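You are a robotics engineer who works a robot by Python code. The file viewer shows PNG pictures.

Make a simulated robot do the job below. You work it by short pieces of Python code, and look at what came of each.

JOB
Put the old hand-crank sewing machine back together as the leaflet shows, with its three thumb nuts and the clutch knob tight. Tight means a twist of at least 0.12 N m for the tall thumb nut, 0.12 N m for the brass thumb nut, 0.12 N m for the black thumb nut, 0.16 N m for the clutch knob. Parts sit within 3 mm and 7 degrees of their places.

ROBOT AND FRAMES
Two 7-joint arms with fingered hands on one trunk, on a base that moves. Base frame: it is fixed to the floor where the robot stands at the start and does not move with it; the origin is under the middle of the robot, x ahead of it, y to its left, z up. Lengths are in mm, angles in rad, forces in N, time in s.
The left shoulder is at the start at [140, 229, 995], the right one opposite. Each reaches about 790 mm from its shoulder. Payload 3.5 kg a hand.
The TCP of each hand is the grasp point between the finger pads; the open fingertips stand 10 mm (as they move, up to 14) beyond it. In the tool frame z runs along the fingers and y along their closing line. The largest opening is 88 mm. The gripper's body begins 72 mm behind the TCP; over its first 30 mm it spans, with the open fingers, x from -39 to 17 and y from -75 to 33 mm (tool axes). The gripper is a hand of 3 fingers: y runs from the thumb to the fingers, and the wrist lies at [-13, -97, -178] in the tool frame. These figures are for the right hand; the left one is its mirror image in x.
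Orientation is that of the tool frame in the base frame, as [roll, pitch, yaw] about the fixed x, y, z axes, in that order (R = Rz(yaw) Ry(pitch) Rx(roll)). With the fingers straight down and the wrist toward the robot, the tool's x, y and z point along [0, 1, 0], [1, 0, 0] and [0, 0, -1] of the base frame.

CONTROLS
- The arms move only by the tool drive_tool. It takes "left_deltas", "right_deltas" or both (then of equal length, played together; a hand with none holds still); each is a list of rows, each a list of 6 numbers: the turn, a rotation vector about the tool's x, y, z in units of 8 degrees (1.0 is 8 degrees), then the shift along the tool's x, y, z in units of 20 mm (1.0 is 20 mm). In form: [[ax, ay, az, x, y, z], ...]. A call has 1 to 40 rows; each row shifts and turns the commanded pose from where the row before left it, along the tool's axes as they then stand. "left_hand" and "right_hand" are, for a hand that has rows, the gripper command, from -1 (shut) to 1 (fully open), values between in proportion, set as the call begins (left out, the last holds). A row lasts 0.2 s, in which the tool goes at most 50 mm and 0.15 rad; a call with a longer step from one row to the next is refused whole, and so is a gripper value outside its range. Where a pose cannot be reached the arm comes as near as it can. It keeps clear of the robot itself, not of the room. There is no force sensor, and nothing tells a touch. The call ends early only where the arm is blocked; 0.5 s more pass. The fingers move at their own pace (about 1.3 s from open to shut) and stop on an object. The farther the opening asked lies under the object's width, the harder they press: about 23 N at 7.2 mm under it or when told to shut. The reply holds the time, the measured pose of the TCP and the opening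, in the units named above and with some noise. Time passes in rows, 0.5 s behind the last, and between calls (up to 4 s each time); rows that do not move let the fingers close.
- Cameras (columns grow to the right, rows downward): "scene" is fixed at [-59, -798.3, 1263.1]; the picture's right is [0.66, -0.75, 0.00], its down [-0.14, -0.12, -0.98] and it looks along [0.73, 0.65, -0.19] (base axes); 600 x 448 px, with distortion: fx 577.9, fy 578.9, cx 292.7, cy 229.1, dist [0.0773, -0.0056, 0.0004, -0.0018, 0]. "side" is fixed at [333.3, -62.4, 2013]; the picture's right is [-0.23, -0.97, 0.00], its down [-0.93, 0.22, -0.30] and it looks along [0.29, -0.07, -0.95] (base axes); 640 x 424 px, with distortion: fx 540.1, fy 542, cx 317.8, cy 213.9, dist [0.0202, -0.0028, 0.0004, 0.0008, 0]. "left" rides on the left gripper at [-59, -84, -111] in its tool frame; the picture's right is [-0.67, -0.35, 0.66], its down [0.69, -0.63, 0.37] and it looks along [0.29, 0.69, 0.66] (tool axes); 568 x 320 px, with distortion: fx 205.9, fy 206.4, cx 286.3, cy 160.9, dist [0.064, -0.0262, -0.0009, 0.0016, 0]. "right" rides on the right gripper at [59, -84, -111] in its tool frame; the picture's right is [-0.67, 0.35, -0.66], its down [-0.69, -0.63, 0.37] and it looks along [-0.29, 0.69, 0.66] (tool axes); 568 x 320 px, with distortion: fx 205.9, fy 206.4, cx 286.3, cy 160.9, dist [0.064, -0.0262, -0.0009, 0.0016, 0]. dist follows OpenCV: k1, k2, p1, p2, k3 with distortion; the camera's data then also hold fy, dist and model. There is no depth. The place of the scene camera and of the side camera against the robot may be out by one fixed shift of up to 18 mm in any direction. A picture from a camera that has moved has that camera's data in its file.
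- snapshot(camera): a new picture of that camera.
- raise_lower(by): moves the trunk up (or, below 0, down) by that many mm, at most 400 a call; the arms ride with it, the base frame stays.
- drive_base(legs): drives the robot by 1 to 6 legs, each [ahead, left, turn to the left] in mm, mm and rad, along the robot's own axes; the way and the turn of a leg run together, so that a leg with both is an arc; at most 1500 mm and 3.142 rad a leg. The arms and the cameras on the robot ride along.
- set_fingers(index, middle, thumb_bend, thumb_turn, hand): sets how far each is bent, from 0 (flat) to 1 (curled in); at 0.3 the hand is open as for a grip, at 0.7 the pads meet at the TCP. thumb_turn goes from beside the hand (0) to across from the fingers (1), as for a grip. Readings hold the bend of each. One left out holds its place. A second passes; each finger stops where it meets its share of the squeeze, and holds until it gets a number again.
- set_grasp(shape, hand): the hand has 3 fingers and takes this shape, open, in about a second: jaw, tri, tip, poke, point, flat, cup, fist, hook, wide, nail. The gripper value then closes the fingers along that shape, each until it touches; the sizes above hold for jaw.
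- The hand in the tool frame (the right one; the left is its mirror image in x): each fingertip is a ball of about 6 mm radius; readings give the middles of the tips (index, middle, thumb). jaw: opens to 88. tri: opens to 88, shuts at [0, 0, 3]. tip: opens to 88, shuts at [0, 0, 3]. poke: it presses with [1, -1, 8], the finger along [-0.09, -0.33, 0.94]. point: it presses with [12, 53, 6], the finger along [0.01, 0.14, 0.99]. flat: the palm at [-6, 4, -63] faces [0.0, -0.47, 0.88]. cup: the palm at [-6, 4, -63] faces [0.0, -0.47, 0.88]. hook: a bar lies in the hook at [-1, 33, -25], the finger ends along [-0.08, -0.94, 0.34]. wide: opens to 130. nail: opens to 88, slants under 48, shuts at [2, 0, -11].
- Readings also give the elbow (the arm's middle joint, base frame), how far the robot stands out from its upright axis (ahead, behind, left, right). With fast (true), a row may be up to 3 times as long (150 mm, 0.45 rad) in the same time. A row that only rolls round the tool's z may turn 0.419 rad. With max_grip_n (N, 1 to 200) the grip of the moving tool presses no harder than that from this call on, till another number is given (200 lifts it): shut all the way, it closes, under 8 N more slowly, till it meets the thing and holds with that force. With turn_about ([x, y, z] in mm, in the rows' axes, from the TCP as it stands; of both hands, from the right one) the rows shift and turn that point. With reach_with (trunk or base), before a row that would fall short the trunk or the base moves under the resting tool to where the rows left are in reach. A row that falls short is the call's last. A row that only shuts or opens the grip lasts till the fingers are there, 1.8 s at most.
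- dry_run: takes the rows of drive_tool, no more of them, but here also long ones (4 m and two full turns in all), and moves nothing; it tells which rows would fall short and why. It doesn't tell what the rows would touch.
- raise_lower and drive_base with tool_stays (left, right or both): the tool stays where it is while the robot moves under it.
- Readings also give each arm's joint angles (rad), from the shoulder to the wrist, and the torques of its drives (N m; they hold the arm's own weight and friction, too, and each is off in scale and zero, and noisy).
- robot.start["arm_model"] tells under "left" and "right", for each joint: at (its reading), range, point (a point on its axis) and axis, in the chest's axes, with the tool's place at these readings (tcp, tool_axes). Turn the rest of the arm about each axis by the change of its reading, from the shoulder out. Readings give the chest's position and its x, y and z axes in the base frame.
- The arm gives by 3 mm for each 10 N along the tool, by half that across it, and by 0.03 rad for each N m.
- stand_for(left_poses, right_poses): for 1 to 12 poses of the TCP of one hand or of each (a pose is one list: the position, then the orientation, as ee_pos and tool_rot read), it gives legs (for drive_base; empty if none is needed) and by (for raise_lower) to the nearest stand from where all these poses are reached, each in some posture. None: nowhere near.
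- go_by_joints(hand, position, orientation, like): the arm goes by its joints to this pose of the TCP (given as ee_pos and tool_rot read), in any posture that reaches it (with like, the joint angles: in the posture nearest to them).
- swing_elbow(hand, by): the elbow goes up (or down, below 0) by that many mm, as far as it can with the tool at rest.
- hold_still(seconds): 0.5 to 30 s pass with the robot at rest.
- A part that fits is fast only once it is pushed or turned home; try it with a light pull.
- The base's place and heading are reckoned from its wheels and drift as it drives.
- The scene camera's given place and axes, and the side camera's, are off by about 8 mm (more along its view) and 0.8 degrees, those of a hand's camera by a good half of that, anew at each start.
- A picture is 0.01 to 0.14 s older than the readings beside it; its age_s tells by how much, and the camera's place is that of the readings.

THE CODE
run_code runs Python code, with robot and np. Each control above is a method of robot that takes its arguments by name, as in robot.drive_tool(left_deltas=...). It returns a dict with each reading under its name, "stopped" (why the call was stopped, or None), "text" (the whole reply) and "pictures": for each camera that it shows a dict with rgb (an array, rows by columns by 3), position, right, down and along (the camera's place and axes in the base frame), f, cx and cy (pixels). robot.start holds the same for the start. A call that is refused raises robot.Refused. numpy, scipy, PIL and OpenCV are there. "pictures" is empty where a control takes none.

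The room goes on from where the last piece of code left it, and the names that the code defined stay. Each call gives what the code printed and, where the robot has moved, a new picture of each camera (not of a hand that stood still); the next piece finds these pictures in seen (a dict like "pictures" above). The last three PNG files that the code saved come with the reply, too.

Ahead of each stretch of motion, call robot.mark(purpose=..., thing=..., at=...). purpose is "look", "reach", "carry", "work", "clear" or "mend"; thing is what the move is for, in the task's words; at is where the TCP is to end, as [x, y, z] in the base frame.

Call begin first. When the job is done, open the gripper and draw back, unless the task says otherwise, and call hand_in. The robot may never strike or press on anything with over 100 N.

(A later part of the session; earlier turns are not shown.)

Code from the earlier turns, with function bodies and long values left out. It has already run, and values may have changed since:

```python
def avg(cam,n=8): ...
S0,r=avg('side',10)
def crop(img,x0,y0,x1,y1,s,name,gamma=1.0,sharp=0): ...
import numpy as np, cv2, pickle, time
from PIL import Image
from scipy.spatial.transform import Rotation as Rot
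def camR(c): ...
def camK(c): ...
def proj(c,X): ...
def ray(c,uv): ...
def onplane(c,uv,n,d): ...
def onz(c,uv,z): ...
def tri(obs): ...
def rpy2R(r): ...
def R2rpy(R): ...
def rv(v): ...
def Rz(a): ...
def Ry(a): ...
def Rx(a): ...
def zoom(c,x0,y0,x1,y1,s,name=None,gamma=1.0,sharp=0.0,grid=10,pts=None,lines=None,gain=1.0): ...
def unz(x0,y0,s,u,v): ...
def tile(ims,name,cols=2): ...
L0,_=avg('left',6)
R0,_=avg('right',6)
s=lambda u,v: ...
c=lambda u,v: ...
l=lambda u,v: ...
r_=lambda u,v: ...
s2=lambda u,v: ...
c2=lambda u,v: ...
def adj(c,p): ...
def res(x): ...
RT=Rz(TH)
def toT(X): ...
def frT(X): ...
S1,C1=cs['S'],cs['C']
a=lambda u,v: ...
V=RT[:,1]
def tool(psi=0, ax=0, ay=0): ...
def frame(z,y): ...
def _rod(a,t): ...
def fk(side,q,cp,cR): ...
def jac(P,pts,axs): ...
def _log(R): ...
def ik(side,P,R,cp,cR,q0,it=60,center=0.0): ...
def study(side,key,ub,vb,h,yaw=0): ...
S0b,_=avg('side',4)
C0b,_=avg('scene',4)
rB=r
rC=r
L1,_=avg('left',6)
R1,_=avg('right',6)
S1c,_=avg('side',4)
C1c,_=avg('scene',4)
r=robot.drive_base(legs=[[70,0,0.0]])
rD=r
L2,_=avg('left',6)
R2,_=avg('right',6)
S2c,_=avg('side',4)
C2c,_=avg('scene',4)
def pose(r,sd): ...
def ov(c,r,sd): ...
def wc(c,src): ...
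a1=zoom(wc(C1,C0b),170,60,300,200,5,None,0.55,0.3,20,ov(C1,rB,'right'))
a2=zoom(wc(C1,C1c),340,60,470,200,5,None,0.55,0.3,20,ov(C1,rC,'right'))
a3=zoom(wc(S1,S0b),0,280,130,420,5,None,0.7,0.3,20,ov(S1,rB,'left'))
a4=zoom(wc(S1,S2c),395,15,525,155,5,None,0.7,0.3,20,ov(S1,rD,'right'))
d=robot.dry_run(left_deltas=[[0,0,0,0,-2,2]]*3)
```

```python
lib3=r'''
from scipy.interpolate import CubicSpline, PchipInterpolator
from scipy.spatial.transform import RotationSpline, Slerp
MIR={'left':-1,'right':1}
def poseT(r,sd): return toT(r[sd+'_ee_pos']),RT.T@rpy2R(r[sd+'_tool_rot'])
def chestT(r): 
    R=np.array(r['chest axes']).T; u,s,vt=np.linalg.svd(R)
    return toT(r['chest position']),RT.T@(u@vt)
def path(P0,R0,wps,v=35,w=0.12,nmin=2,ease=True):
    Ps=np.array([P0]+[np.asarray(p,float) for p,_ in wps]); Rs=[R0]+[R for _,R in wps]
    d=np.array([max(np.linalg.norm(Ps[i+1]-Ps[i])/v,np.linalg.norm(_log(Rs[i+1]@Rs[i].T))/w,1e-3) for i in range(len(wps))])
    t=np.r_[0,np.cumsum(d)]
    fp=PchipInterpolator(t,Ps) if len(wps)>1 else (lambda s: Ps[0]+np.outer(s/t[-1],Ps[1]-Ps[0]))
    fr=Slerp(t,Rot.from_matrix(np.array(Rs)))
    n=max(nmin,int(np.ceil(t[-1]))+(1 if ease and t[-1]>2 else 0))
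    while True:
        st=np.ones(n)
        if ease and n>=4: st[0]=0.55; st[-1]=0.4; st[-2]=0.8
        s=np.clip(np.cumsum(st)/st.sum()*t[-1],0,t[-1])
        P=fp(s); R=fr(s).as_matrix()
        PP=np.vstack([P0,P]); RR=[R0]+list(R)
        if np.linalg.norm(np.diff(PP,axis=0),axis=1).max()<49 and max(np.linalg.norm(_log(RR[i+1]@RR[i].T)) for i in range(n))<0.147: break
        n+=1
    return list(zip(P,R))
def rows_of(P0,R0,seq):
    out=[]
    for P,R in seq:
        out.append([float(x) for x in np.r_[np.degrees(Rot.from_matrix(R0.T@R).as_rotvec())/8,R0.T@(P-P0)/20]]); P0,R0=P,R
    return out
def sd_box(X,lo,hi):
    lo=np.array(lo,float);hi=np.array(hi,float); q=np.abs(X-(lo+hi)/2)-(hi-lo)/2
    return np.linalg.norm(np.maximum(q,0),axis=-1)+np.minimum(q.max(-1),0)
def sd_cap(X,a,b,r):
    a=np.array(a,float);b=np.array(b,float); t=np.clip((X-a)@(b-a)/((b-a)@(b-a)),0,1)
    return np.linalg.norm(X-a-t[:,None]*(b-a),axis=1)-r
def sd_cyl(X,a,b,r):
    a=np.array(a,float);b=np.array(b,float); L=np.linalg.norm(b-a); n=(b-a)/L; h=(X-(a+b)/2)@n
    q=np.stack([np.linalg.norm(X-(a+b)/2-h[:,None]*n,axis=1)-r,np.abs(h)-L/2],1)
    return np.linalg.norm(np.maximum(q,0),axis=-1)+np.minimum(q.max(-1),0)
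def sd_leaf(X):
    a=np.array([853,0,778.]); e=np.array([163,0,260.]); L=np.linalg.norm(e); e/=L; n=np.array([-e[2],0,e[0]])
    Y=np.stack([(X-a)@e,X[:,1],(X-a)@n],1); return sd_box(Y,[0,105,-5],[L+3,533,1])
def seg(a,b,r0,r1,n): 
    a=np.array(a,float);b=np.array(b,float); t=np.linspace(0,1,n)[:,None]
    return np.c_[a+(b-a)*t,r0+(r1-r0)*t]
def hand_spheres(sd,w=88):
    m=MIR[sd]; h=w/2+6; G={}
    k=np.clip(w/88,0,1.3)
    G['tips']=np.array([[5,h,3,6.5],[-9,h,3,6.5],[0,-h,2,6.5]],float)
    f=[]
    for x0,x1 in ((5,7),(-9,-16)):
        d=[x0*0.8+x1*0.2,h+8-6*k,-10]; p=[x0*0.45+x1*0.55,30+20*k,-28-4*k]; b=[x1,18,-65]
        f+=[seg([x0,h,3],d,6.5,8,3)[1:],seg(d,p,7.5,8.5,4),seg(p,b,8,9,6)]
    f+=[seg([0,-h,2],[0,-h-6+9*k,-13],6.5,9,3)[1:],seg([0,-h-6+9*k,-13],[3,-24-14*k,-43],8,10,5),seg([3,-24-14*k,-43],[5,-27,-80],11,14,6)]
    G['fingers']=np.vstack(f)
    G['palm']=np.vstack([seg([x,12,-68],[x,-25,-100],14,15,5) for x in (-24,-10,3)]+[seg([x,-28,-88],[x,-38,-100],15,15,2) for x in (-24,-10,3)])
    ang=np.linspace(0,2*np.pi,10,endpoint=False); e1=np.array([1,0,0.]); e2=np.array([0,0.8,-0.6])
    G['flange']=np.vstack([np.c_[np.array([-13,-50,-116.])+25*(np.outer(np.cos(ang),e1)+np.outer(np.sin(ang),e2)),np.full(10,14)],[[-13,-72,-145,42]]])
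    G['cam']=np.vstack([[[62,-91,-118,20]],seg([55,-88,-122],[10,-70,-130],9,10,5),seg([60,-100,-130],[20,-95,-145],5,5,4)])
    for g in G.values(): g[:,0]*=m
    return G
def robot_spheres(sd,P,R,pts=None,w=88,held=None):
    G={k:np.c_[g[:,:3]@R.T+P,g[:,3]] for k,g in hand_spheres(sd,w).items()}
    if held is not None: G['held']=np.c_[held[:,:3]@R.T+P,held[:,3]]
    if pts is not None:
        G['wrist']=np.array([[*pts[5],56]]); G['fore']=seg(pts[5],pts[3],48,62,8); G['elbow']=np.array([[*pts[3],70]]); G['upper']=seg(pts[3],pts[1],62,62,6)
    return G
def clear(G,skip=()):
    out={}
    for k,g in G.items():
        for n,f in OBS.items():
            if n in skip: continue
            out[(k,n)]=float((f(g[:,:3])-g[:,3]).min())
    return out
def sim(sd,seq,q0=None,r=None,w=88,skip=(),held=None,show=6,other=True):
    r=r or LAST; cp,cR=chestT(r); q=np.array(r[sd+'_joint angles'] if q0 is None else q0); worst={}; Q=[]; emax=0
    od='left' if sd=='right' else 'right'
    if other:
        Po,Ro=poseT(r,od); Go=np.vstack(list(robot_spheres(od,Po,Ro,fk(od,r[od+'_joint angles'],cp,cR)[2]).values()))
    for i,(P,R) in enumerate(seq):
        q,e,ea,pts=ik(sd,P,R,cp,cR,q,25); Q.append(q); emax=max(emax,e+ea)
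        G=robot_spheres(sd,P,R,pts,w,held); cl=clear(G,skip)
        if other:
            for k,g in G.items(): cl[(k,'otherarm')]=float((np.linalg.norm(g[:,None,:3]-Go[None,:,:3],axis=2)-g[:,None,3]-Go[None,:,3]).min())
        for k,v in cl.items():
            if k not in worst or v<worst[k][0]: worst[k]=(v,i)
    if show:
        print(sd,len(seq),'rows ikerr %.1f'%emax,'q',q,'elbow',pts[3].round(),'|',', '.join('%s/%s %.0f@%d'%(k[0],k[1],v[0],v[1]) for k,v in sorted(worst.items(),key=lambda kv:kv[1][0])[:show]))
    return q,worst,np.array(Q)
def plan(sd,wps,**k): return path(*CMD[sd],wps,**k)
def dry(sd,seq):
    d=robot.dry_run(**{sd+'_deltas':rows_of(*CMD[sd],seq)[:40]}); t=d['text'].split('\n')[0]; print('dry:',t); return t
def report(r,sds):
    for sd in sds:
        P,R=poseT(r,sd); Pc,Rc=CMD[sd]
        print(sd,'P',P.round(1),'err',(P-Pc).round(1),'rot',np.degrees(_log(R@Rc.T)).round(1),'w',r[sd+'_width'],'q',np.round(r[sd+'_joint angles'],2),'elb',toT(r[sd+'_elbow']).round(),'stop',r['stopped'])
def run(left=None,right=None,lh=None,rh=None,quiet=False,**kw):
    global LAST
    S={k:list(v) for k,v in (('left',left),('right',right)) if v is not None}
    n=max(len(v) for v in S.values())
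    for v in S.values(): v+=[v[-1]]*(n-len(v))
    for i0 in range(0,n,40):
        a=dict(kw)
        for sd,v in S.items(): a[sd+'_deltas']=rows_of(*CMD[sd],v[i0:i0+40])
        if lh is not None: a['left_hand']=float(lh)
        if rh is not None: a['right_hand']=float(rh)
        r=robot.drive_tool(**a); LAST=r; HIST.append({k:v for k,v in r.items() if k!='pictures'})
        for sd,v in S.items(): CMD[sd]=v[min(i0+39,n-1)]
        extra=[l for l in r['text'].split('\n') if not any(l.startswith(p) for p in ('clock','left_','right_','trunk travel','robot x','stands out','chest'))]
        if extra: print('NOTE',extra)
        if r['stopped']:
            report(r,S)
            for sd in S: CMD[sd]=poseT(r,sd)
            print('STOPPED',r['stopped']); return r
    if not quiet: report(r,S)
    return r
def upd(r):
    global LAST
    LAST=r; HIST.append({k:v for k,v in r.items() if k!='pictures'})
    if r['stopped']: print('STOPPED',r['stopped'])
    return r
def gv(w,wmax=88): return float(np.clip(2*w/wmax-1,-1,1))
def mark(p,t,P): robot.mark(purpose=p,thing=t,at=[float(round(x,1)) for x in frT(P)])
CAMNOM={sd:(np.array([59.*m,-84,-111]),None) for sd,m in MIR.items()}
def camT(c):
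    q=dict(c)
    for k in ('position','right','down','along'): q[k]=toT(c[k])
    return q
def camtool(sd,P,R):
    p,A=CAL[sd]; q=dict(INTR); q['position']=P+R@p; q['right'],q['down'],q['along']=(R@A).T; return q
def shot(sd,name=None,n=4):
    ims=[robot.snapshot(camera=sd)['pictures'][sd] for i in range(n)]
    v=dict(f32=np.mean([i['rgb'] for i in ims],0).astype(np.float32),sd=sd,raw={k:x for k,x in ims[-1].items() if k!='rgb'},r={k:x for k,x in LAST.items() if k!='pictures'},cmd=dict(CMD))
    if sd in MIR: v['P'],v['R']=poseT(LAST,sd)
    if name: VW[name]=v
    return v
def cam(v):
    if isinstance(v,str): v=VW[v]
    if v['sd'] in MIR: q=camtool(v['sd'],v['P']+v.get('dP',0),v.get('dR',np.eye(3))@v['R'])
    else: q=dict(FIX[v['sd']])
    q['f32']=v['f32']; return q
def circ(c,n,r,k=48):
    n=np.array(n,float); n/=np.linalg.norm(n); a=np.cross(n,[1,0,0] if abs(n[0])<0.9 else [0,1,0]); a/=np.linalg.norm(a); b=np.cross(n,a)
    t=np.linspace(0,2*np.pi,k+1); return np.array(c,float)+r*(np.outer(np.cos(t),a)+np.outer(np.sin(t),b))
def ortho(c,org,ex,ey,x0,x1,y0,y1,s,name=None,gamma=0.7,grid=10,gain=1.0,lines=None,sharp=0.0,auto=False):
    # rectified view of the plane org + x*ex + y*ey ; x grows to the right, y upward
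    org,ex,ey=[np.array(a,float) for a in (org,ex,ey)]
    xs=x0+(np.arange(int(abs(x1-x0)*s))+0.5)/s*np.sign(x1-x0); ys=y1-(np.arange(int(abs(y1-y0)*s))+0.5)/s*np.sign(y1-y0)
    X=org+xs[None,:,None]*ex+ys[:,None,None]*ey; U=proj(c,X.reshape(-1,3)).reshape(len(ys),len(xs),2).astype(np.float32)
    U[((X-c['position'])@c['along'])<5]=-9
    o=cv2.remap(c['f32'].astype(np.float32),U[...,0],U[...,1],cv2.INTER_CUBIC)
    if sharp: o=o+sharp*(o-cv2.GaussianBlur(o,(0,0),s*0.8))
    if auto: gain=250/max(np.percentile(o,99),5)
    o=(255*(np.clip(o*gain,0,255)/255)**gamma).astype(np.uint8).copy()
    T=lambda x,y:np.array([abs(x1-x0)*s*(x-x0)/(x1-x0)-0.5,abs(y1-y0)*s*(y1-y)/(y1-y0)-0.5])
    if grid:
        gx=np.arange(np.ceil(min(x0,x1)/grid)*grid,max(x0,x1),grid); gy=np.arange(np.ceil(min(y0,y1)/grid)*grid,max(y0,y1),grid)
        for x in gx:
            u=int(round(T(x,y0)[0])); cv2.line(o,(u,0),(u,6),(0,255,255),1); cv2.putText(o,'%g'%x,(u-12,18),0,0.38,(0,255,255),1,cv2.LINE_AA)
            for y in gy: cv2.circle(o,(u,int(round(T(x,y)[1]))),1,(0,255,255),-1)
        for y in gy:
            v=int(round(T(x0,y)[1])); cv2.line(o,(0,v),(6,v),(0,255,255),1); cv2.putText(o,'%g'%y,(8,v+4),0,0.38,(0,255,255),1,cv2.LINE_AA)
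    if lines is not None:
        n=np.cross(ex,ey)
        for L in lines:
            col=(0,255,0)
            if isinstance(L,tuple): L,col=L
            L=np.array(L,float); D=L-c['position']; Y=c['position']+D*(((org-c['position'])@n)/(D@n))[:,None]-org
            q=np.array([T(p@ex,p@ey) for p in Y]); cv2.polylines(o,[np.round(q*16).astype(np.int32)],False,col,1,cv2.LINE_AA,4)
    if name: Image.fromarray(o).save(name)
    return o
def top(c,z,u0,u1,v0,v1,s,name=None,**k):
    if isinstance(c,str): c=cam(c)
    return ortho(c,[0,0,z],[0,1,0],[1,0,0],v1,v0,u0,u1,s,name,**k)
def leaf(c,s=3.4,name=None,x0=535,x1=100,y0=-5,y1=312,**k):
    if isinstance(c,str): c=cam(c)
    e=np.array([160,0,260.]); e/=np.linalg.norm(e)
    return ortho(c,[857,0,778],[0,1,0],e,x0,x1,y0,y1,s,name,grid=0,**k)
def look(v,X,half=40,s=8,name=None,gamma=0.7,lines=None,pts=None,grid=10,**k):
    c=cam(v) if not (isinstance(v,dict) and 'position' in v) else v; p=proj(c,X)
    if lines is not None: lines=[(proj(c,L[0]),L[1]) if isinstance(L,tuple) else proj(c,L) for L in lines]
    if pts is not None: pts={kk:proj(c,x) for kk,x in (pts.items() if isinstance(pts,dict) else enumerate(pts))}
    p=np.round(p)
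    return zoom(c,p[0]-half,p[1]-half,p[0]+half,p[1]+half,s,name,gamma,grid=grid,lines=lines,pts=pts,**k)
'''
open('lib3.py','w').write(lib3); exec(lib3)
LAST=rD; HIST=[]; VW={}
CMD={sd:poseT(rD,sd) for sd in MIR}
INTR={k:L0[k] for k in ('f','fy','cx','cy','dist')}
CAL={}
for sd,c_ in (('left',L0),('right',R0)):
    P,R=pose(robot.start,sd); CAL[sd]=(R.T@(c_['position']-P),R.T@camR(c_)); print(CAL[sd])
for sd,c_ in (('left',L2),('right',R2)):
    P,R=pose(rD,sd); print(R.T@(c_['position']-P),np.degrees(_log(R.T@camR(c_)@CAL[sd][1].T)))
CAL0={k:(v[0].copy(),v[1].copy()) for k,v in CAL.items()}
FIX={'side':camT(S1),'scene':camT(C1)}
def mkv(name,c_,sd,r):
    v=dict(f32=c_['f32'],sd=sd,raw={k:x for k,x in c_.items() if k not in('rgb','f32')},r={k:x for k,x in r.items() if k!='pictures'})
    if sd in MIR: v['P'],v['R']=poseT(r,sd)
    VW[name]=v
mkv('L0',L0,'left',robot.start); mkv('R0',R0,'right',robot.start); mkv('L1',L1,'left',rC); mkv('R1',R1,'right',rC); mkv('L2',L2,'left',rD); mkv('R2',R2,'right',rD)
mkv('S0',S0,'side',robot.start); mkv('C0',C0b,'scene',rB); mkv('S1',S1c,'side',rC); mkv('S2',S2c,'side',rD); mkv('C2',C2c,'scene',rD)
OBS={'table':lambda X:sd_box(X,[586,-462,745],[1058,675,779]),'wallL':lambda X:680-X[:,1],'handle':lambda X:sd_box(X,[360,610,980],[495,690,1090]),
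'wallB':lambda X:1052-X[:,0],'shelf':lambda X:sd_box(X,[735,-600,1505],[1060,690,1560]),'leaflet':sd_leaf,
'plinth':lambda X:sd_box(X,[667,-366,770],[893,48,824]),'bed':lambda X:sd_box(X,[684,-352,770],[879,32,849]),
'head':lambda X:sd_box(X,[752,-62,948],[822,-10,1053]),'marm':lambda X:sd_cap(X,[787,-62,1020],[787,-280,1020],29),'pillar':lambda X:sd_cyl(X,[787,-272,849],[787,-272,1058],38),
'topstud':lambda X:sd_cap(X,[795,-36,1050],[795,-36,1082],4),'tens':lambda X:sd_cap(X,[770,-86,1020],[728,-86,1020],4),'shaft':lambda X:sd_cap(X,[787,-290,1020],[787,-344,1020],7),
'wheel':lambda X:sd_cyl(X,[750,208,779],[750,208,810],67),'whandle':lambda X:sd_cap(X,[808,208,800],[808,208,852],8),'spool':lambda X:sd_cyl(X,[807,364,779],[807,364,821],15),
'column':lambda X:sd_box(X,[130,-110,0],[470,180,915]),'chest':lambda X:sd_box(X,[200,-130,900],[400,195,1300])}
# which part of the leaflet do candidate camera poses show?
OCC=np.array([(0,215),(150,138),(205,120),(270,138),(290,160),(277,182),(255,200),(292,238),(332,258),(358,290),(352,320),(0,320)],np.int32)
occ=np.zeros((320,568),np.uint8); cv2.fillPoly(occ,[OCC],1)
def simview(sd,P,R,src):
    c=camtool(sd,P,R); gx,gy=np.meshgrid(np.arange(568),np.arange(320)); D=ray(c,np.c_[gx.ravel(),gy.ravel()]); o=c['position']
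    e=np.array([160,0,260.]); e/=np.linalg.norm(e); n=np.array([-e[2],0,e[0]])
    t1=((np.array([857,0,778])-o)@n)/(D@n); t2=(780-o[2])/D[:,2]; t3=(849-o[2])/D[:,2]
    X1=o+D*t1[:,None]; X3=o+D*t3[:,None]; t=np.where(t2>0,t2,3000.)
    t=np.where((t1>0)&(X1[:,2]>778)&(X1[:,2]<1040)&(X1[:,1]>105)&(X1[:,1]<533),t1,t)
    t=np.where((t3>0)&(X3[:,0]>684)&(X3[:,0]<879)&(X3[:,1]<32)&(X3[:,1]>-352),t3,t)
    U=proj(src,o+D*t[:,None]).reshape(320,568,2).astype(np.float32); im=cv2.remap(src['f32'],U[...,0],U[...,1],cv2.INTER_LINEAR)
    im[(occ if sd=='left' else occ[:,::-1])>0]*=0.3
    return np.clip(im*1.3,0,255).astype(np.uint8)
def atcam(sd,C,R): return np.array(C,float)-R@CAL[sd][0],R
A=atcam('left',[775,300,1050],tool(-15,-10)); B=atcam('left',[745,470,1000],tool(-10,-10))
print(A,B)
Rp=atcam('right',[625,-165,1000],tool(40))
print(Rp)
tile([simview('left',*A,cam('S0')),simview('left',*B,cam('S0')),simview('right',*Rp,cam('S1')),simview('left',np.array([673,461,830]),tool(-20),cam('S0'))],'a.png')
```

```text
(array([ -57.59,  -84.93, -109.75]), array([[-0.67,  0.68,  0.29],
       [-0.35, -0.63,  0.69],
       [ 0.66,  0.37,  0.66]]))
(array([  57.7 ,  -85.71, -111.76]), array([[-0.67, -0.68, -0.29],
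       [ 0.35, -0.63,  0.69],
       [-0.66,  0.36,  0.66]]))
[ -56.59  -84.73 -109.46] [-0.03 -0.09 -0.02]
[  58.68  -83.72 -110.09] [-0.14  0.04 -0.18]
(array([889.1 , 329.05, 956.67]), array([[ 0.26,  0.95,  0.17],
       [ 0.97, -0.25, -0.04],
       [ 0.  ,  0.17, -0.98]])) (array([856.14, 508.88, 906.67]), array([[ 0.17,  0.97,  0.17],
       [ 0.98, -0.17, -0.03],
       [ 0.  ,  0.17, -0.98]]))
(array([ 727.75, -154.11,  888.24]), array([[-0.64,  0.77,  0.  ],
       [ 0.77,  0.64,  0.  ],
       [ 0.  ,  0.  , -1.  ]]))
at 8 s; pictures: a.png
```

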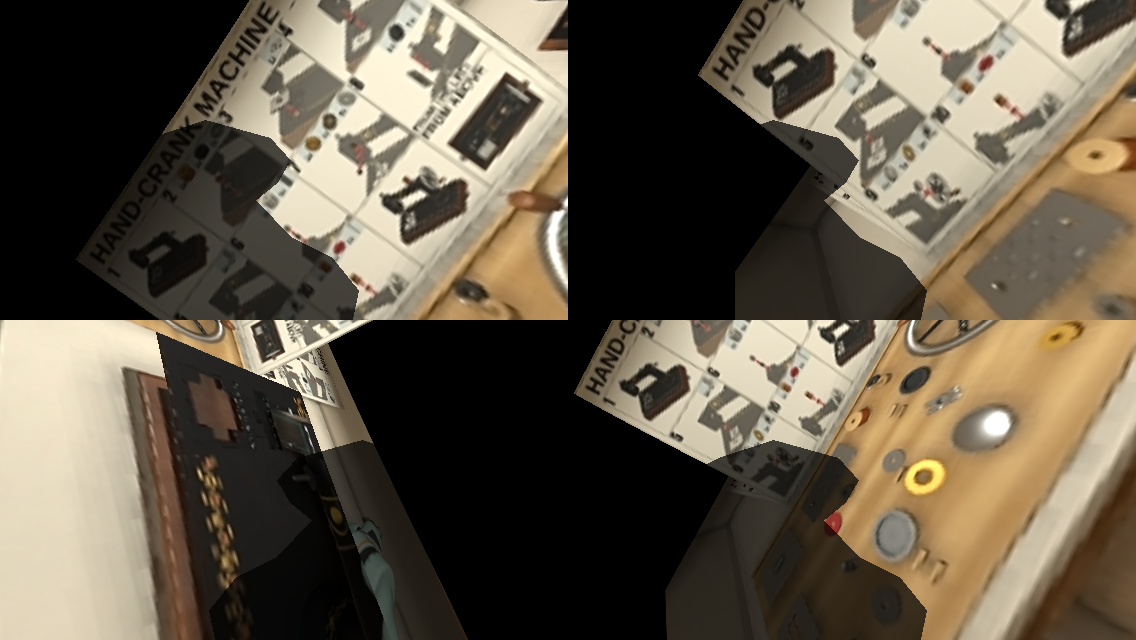

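```python
dtR=cv2.distanceTransform(np.pad(1-occ[:,::-1],1).astype(np.uint8),cv2.DIST_L2,3)[1:-1,1:-1]
dtL=dtR[:,::-1]
def vis(sd,P,R,T):
    c=camtool(sd,P,R); T=np.array(T,float); U=proj(c,T); dep=(T-c['position'])@c['along']; dt=dtL if sd=='left' else dtR
    m=[dt[int(u[1]),int(u[0])] if (0<=u[0]<568 and 0<=u[1]<320 and d>0) else -10 for u,d in zip(U,dep)]
    return np.array(m),dep,U
T=[[725,-38,835],[725,-38,885],[795,-36,850],[795,-36,915]]
cp,cR_=chestT(LAST); best=[]
rng=np.random.default_rng(1)
for i in range(6000):
    C=np.array([rng.uniform(590,700),rng.uniform(-220,-110),rng.uniform(920,1010)])
    R=tool(rng.uniform(-20,70),rng.uniform(-60,10),rng.uniform(-40,40)); P,_=atcam('right',C,R)
    m,dep,U=vis('right',P,R,T)
    if m.min()<30: continue
    G=robot_spheres('right',P,R); g=np.vstack(list(G.values()))
    if (g[:,1]+g[:,3]).max()>-125: continue
    if min(clear(G).values())<22: continue
    d=np.linalg.norm(np.array(T)-C,axis=1).mean()
    best.append((d,C,P,R,m))
best.sort(key=lambda b:b[0]); print(len(best))
for b in best[:8]:
    q,e,ea,pts=ik('right',b[2],b[3],cp,cR_,LAST['right_joint angles'],60)
    print(round(b[0]),b[1].round(),b[2].round(),'z',b[3][:,2],'y',b[3][:,1],b[4].round(),q,e,pts[3].round(),round(np.linalg.norm(pts[5]-pts[1])))
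A=atcam('left',[785,285,1075],tool(-15,-10)); B=atcam('left',[745,440,1015],tool(-12,-10))
sA=plan('left',[A]); q,_,_=sim('left',sA,other=False); dry('left',sA)
sB=path(*A,[B]); q,_,_=sim('left',sB,q,other=False)
tile([simview('left',*A,cam('S0')),simview('left',*B,cam('S0'))]+[simview('right',b[2],b[3],cam('S1')) for b in best[:4]],'a.png')
```

```text
12
226 [ 608. -149.  990.] [ 741. -138.  915.] z [ 0.4   0.59 -0.71] y [ 0.9  -0.09  0.43] [ 62. 109.  76.  86.] [-0.05  0.37 -0.1   2.22 -2.77  0.88 -2.95] 0.0006347936651724112 [ 322. -311.  899.] 314
234 [ 596. -149.  989.] [ 721. -154.  902.] z [ 0.25  0.25 -0.94] y [0.92 0.25 0.31] [129.  99.  81.  75.] [-1.12  2.54  0.84  2.16 -2.83  0.54 -1.37] 46.61081430585809 [ 521. -399. 1308.] 328
234 [ 609. -175.  978.] [ 740. -172.  901.] z [ 0.31  0.29 -0.91] y [0.88 0.28 0.39] [107.  84. 104.  69.] [ 0.09  0.79 -0.26  2.22 -2.81  0.93 -2.97] 0.0010200932140927881 [ 367. -414.  964.] 313
241 [ 614. -169. 1005.] [ 713. -162.  889.] z [ 0.07  0.48 -0.87] y [0.99 0.04 0.11] [115. 116.  86.  64.] [ 0.22  1.07 -0.48  2.24 -2.73  0.92 -2.32] 0.0013634996883096974 [ 396. -461. 1028.] 308
244 [ 614. -172. 1006.] [ 732. -150.  914.] z [ 0.25  0.63 -0.73] y [ 0.96 -0.04  0.29] [ 79. 110.  84.  88.] [ 0.12  0.97 -0.41  2.21 -2.79  0.63 -2.17] 0.009769562923822726 [ 373. -448. 1003.] 315
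245 [ 602. -182.  982.] [ 732. -175.  903.] z [ 0.37  0.53 -0.76] y [ 0.91 -0.04  0.41] [ 98.  97. 109. 103.] [-1.12  2.36  0.84  2.14 -2.83  0.37 -1.1 ] 73.58995945649282 [ 481. -435. 1303.] 332
245 [ 605. -175.  994.] [ 723. -168.  898.] z [ 0.17  0.32 -0.93] y [0.92 0.28 0.27] [131.  93.  82.  68.] [ 0.17  0.96 -0.36  2.24 -2.72  0.96 -2.78] 0.003290341980448771 [ 387. -445. 1002.] 308
247 [ 606. -164. 1010.] [ 724. -190.  918.] z [ 0.25  0.2  -0.95] y [0.96 0.1  0.28] [ 81.  84. 101.  51.] [-0.03  1.1  -0.09  2.38 -2.83  1.24 -2.57] 75.53593246395309 [ 342. -474. 1041.] 273
left 9 rows ikerr 0.0 q [ 1.15  1.32 -1.14  1.73  1.26 -0.82  0.91] elbow [ 545.  517. 1186.] | upper/chest 11@0, tips/leaflet 22@8, fingers/leaflet 25@8, elbow/handle 73@8, fore/handle 81@8, upper/handle 81@8
dry: every row is in reach
left 7 rows ikerr 0.1 q [ 0.92  1.55 -1.2   1.58  1.62 -0.38  0.25] elbow [ 477.  554. 1197.] | upper/chest 14@0, tips/leaflet 22@0, fingers/leaflet 25@0, elbow/handle 50@6, fore/handle 51@6, elbow/wallL 56@6
at 8 s; pictures: scene, side, a.png
```

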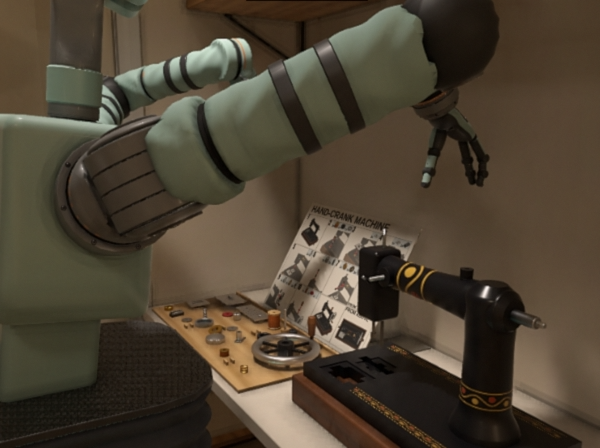

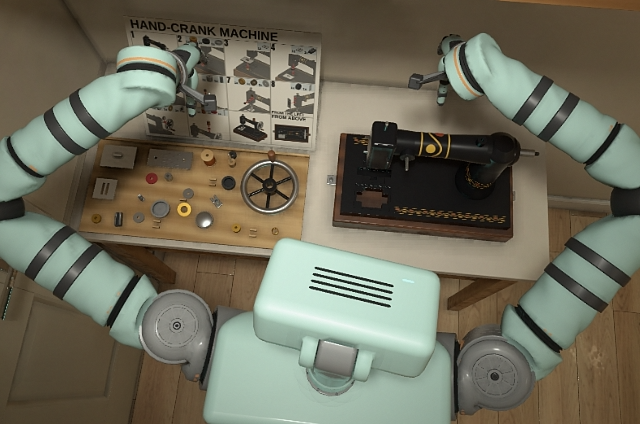

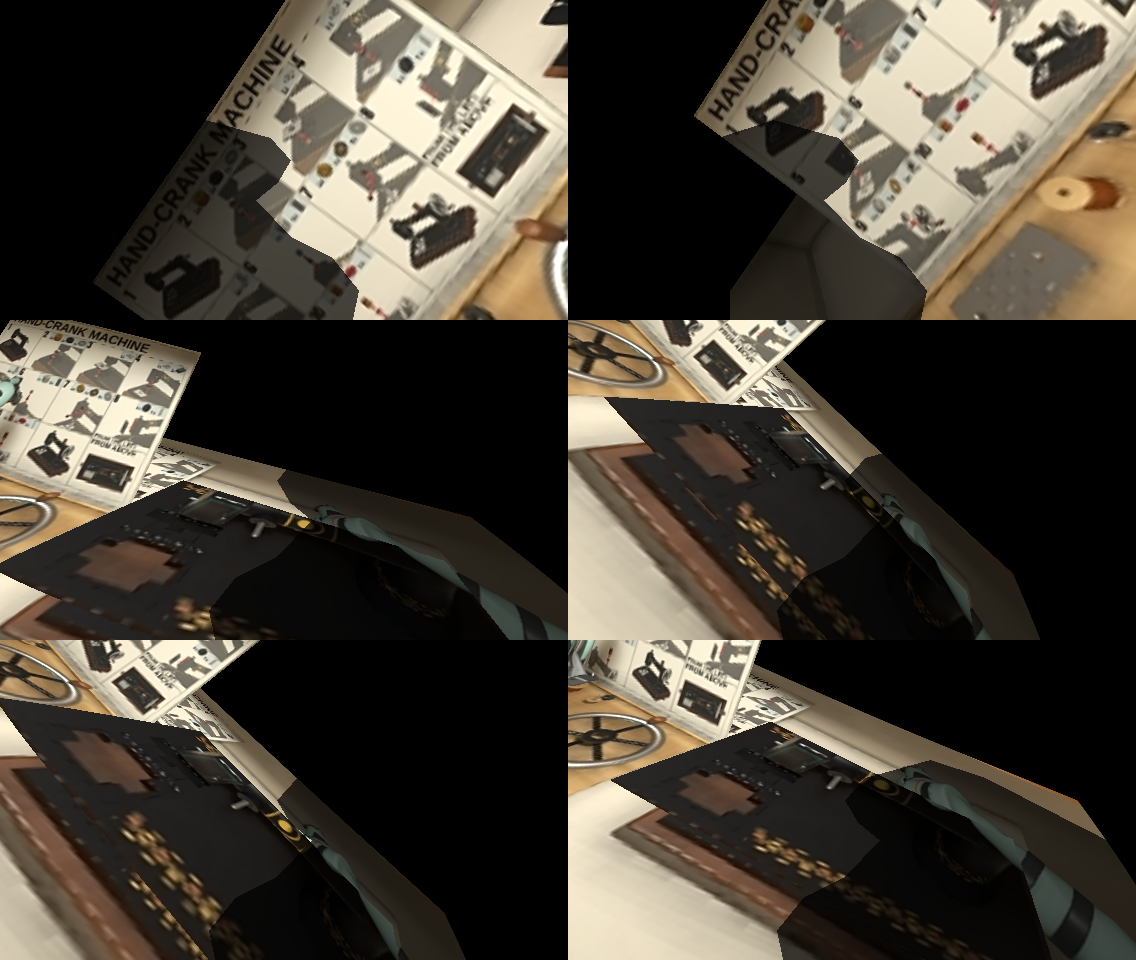

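```python
shR=fk('right',LAST['right_joint angles'],cp,cR_)[2][1]; print(shR)
best=[]
for i in range(40000):
    C=np.array([rng.uniform(590,700),rng.uniform(-230,-130),rng.uniform(920,1010)])
    R=tool(rng.uniform(20,100),rng.uniform(-60,10),rng.uniform(-40,40)); P,_=atcam('right',C,R)
    if P[2]<880 or P[1]>-135: continue
    if np.linalg.norm(P+R@[-13,-97,-178]-shR)<335: continue
    m,dep,U=vis('right',P,R,T)
    if m.min()<30: continue
    G=robot_spheres('right',P,R); g=np.vstack(list(G.values()))
    if (g[:,1]+g[:,3]).max()>-125: continue
    if min(clear(G).values())<22: continue
    best.append((np.linalg.norm(np.array(T)-C,axis=1).mean(),C,P,R,m))
best.sort(key=lambda b:b[0]); print(len(best))
for b in best[:6]:
    print(round(b[0]),b[1].round(),b[2].round(),'z',b[3][:,2],'y',b[3][:,1],b[4].round())
    s_=plan('right',[([735,-170,1150],tool(45)),([690,-190,1040],tool(55)),(b[2],b[3])]); sim('right',s_,other=False); dry('right',s_)
tile([simview('right',b[2],b[3],cam('S1')) for b in best[:6]],'a.png')
```

```text
[ 359.79 -197.71 1206.66]
18
242 [ 596. -182.  966.] [ 733. -153.  906.] z [ 0.41  0.68 -0.61] y [ 0.86 -0.06  0.51] [ 74. 118.  75.  85.]
right 22 rows ikerr 100.4 q [-0.02  0.86 -0.37  2.12 -2.83  0.24 -2.19] elbow [ 336. -426.  975.] | upper/chest 2@7, fingers/marm 15@13, tips/marm 22@12, tips/bed 24@21, fingers/bed 28@21, palm/pillar 32@21
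dry: right hand would fall short: row 7, 8 (row 7: joint 7 at its end (1 is at the shoulder); short by 17.0 mm and 0.14 rad; another posture of the arm reaches the last pose; with reach_with the robot looks for a place from which the rows are in reach)
245 [ 610. -201.  967.] [ 742. -149.  910.] z [ 0.3   0.68 -0.67] y [0.82 0.19 0.55] [ 90. 115.  73.  64.]
right 20 rows ikerr 103.4 q [ 1.41  1.28 -2.18  2.05 -1.1  -0.94 -2.78] elbow [ 538. -446. 1203.] | upper/chest 2@8, fingers/marm 15@13, tips/marm 23@11, palm/pillar 23@19, tips/bed 26@19, palm/marm 30@14
dry: right hand would fall short: row 6, 7, 8 (row 6: joint 7 at its end (1 is at the shoulder); short by 7.0 mm and 0.052 rad; another posture of the arm reaches the last pose; with reach_with the robot looks for a place from which the rows are in reach)
251 [ 593. -196.  960.] [ 733. -163.  911.] z [ 0.42  0.67 -0.61] y [0.81 0.02 0.58] [ 81. 126.  78.  86.]
right 21 rows ikerr 50.5 q [ 0.    0.94 -0.4   2.09 -2.83  0.11 -2.15] elbow [ 342. -442.  993.] | upper/chest 3@8, fingers/marm 16@13, tips/marm 22@11, tips/bed 25@20, palm/pillar 26@20, fingers/bed 29@20
dry: right hand would fall short: row 6, 7, 8 (row 6: joint 7 at its end (1 is at the shoulder); short by 8.0 mm and 0.052 rad; another posture of the arm reaches the last pose; with reach_with the robot looks for a place from which the rows are in reach)
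258 [ 618. -200. 1006.] [ 710. -175.  888.] z [-0.09  0.24 -0.97] y [0.85 0.52 0.05] [90. 69. 54. 51.]
right 16 rows ikerr 94.8 q [ 1.44  1.41 -1.89  2.14 -2.45  0.27 -2.12] elbow [ 514. -459. 1228.] | upper/chest 3@7, fingers/marm 15@12, palm/marm 23@13, tips/marm 25@10, tips/bed 29@15, palm/pillar 30@15
dry: right hand would fall short: row 6, 7, 8 (row 6: joint 7 at its end (1 is at the shoulder); short by 8.0 mm and 0.052 rad; another posture of the arm reaches the last pose; with reach_with the robot looks for a place from which the rows are in reach)
264 [ 596. -214.  969.] [ 727. -155.  918.] z [ 0.28  0.66 -0.7 ] y [0.75 0.3  0.59] [ 86. 101.  69.  48.]
right 19 rows ikerr 217.6 q [ 1.41  1.35 -2.17  2.08 -1.26 -0.88 -2.82] elbow [ 522. -456. 1211.] | upper/chest 2@8, fingers/marm 16@13, tips/marm 23@11, palm/pillar 30@18, tips/bed 31@18, palm/marm 32@14
dry: right hand would fall short: row 6, 7, 8 (row 6: joint 7 at its end (1 is at the shoulder); short by 8.0 mm and 0.052 rad; another posture of the arm reaches the last pose; with reach_with the robot looks for a place from which the rows are in reach)
266 [ 620. -211. 1009.] [ 696. -167.  885.] z [-0.22  0.41 -0.89] y [0.86 0.5  0.02] [63. 79. 40. 57.]
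right 17 rows ikerr 208.8 q [ 1.05  1.43 -1.46  2.07 -1.56  0.33 -2.97] elbow [ 487. -476. 1182.] | upper/chest 2@9, fingers/marm 13@12, palm/marm 20@13, tips/bed 23@16, tips/marm 26@11, fingers/bed 28@16
dry: right hand would fall short: row 6, 7, 8 (row 6: joint 7 at its end (1 is at the shoulder); short by 7.0 mm and 0.052 rad; another posture of the arm reaches the last pose; with reach_with the robot looks for a place from which the rows are in reach)
at 8 s; pictures: scene, side, a.png
```

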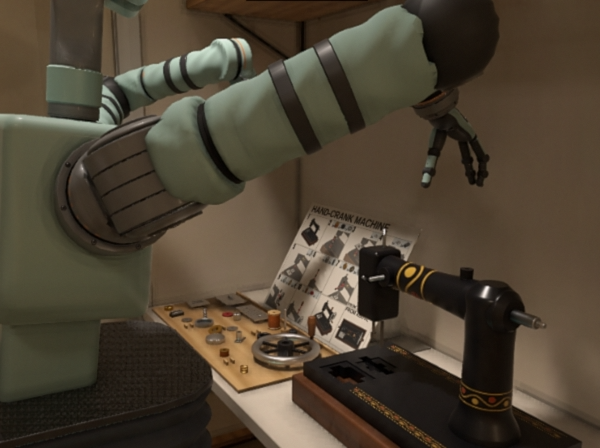

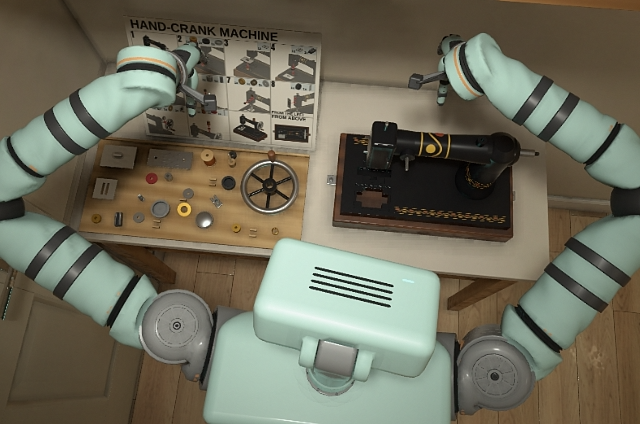

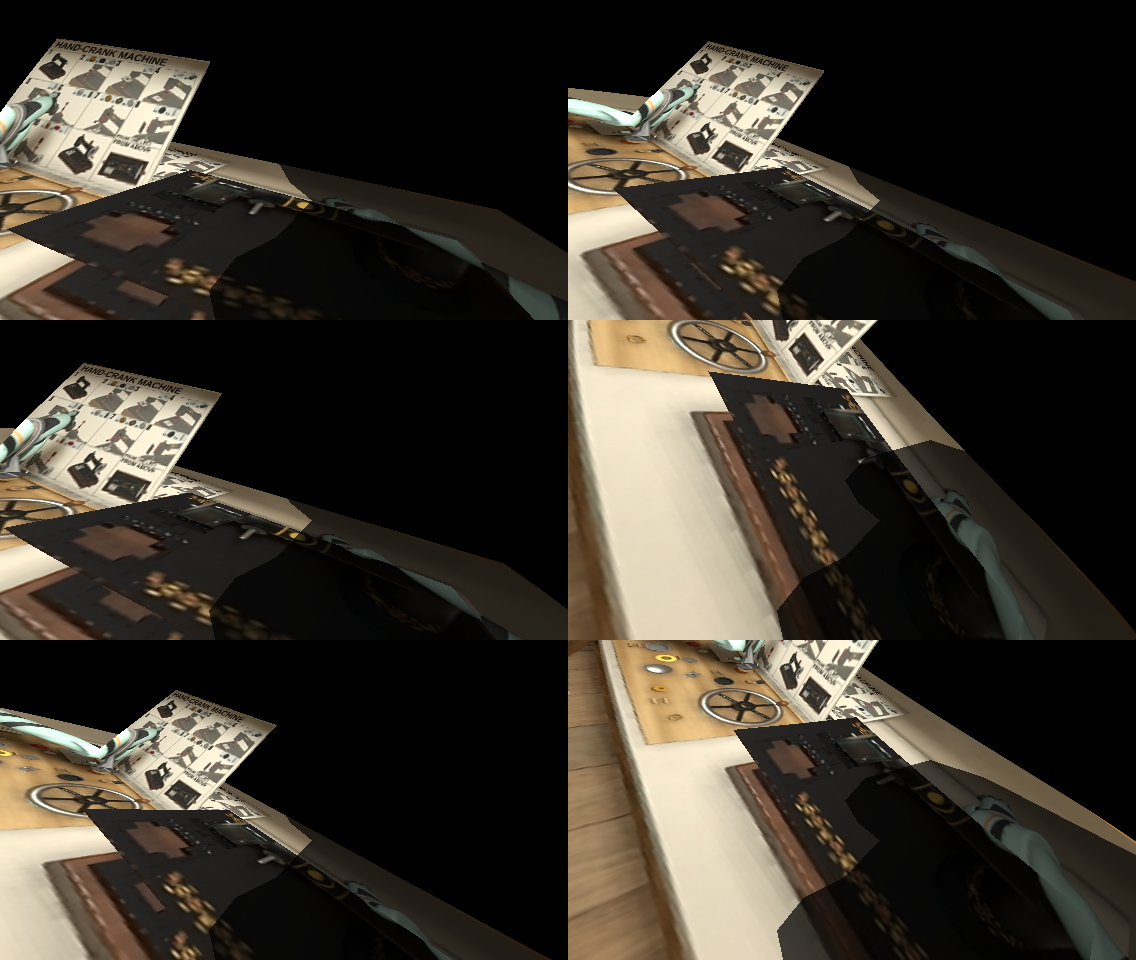

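```python
mark('look','the leaflet, on the way to the first part',A[0])
r=run(left=sA); v=shot('left','LA',6)
def implied(v):
    c=camT(v['raw']); R=camR(c)@CAL0[v['sd']][1].T; return c['position']-R@np.array([59.*MIR[v['sd']],-84,-111]),R
Pi,Ri=implied(v); print('implied',Pi-CMD['left'][0],np.degrees(_log(Ri@CMD['left'][1].T)))
leaf('LA',5.5,'a.png',x0=340,x1=100,y0=0,y1=290,gamma=0.8,sharp=0.4,auto=True)
```

```text
NOTE ["left joints allow a turn about the tool's z of: [0.175, -1.571]"]
left P [895.  314.1 983.3] err [-4.1  0.1  1.6] rot [-0.2  0.  -0. ] w 88.0 q [ 1.13  1.32 -1.11  1.75  1.26 -0.83  0.92] elb [ 537.  521. 1189.] stop None
implied [-3.11  1.89  1.01] [-0.19 -0.   -0.13]
at 11 s; pictures: scene, left, side, a.png
```

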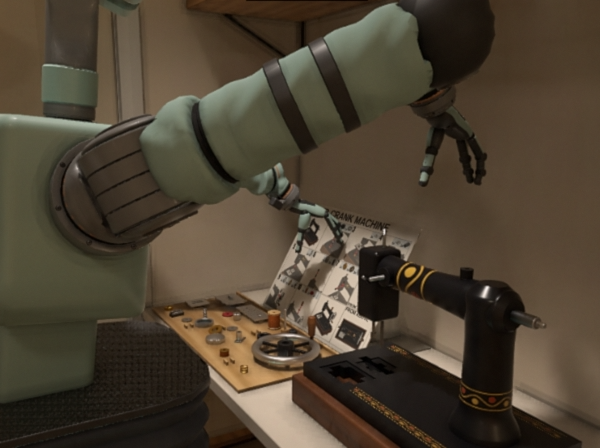

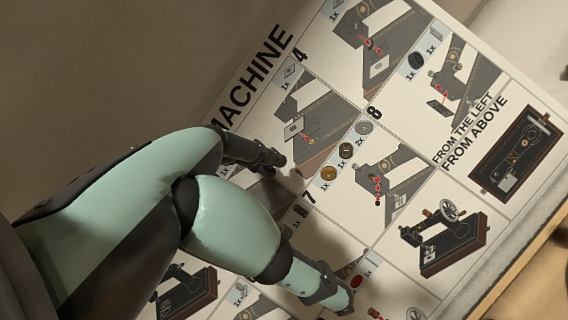

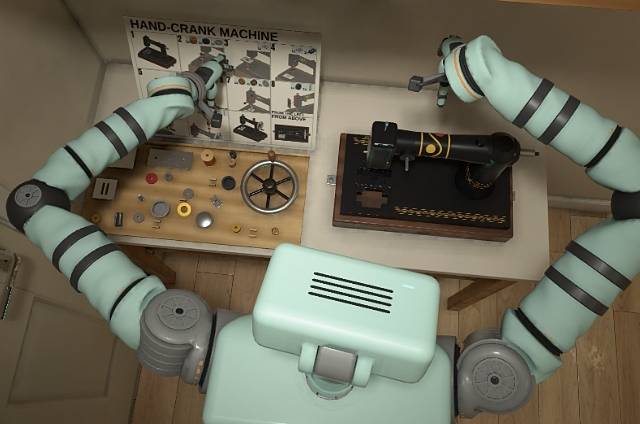

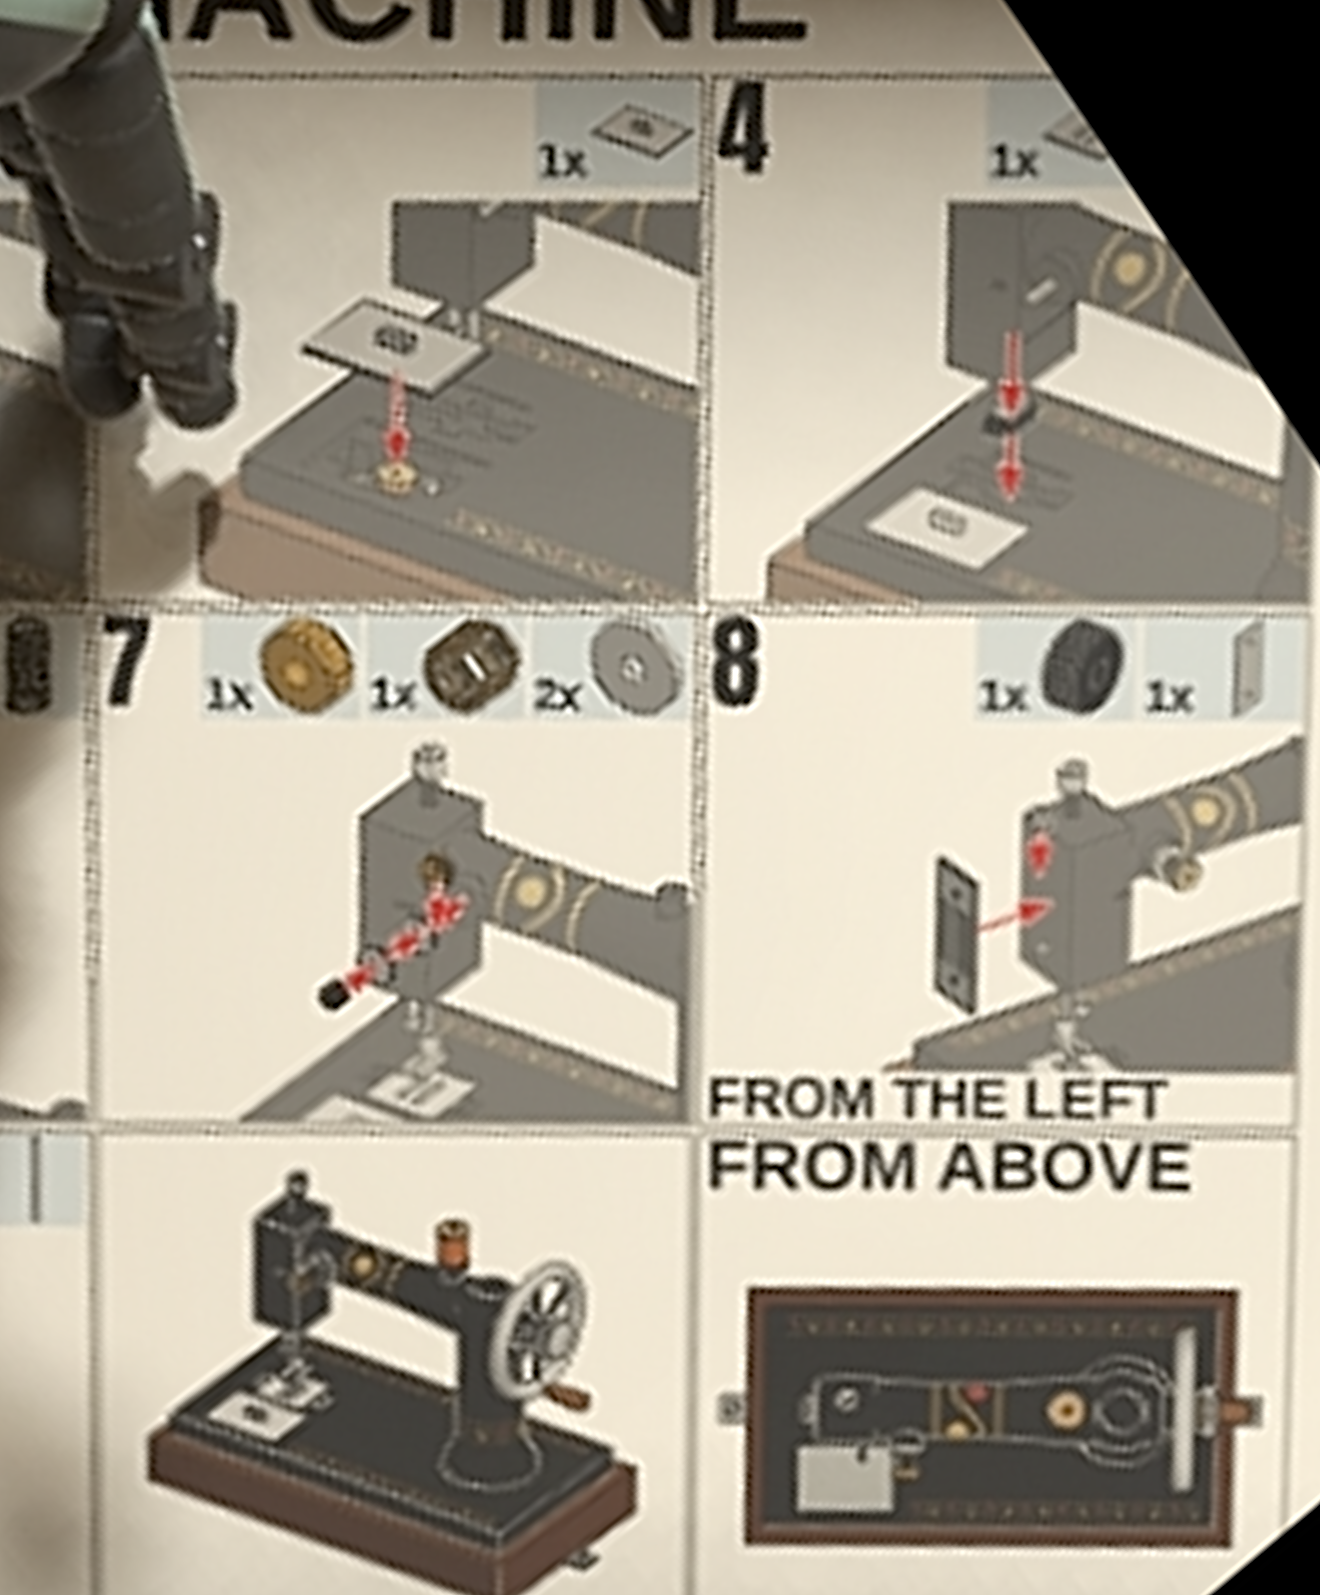

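```python
B=atcam('left',[745,455,1005],tool(-12,-10))
sB=plan('left',[B]); sim('left',sB); dry('left',sB)
mark('look','the leaflet, on the way to the first part',B[0])
r=run(left=sB); v=shot('left','LB',6)
Pi,Ri=implied(v); print('implied',Pi-CMD['left'][0],np.degrees(_log(Ri@CMD['left'][1].T)))
leaf('LB',5.5,'a.png',x0=535,x1=300,y0=0,y1=290,gamma=0.8,sharp=0.4,auto=True)
print(r['text'])
```

```text
left 7 rows ikerr 0.2 q [ 0.87  1.51 -1.16  1.5   1.74 -0.37  0.08] elbow [ 475.  554. 1187.] | upper/chest 15@0, tips/leaflet 20@6, fingers/leaflet 23@6, fore/handle 42@6, elbow/handle 42@6, upper/handle 50@6
dry: every row is in reach
NOTE ["left joints allow a turn about the tool's z of: [0.0, 0.0]"]
left P [854.6 489.5 914.3] err [-2.8 -0.5  2.6] rot [-0.2 -0.3  0. ] w 88.0 q [ 0.86  1.54 -1.16  1.54  1.72 -0.35  0.1 ] elb [ 468.  555. 1196.] stop None
implied [-3.53  1.2   3.89] [-0.16 -0.3  -0.15]
clock: 12.4
left_ee_pos: [967.4, 184.6, 914.3]
left_tool_rot: [2.961, 0.003, 1.03]
left_width: 88.0
left_shape: jaw
left_bend: [0.3, 0.3, 0.3, 0.97]
left_fingertips: [[-5.4, 49.1, 1.4], [9.0, 50.5, 3.3], [-0.2, -50.1, 0.6]]
left_joint angles: [0.857, 1.541, -1.157, 1.538, 1.723, -0.353, 0.105]
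left_joint torques: [9.25, 9.95, 5.77, -0.73, -0.03, 0.29, 0.0]
left_elbow: [623.8, 372.7, 1196.2]
right_ee_pos: [762.8, -386.7, 1173.2]
right_tool_rot: [-3.14, 0.001, 1.216]
right_width: 87.4
right_shape: jaw
right_bend: [0.3, 0.3, 0.3, 0.97]
right_fingertips: [[4.5, 49.2, 2.3], [-9.2, 50.0, 3.4], [0.0, -50.0, 1.3]]
right_joint angles: [1.997, 1.098, -1.501, 1.747, -2.14, 1.503, -2.442]
right_joint torques: [14.61, 2.49, 6.35, -2.32, -0.34, -0.07, -0.13]
right_elbow: [427.2, -528.8, 1342.0]
left joints allow a turn about the tool's z of: [0.0, 0.0]
trunk travel left (down, up): [-262.0, 193.0]
robot x, y, heading: [296.6, -67.6, -0.354]
stands out: [613.0, 261.0, 586.0, 459.0]
chest position: [300.6, -63.7, 1188.6]
chest axes: [[0.9333, -0.3453, -0.0992], [0.3469, 0.9379, -0.0011], [0.0934, -0.0334, 0.9951]]
at 12 s; pictures: scene, left, side, a.png
```

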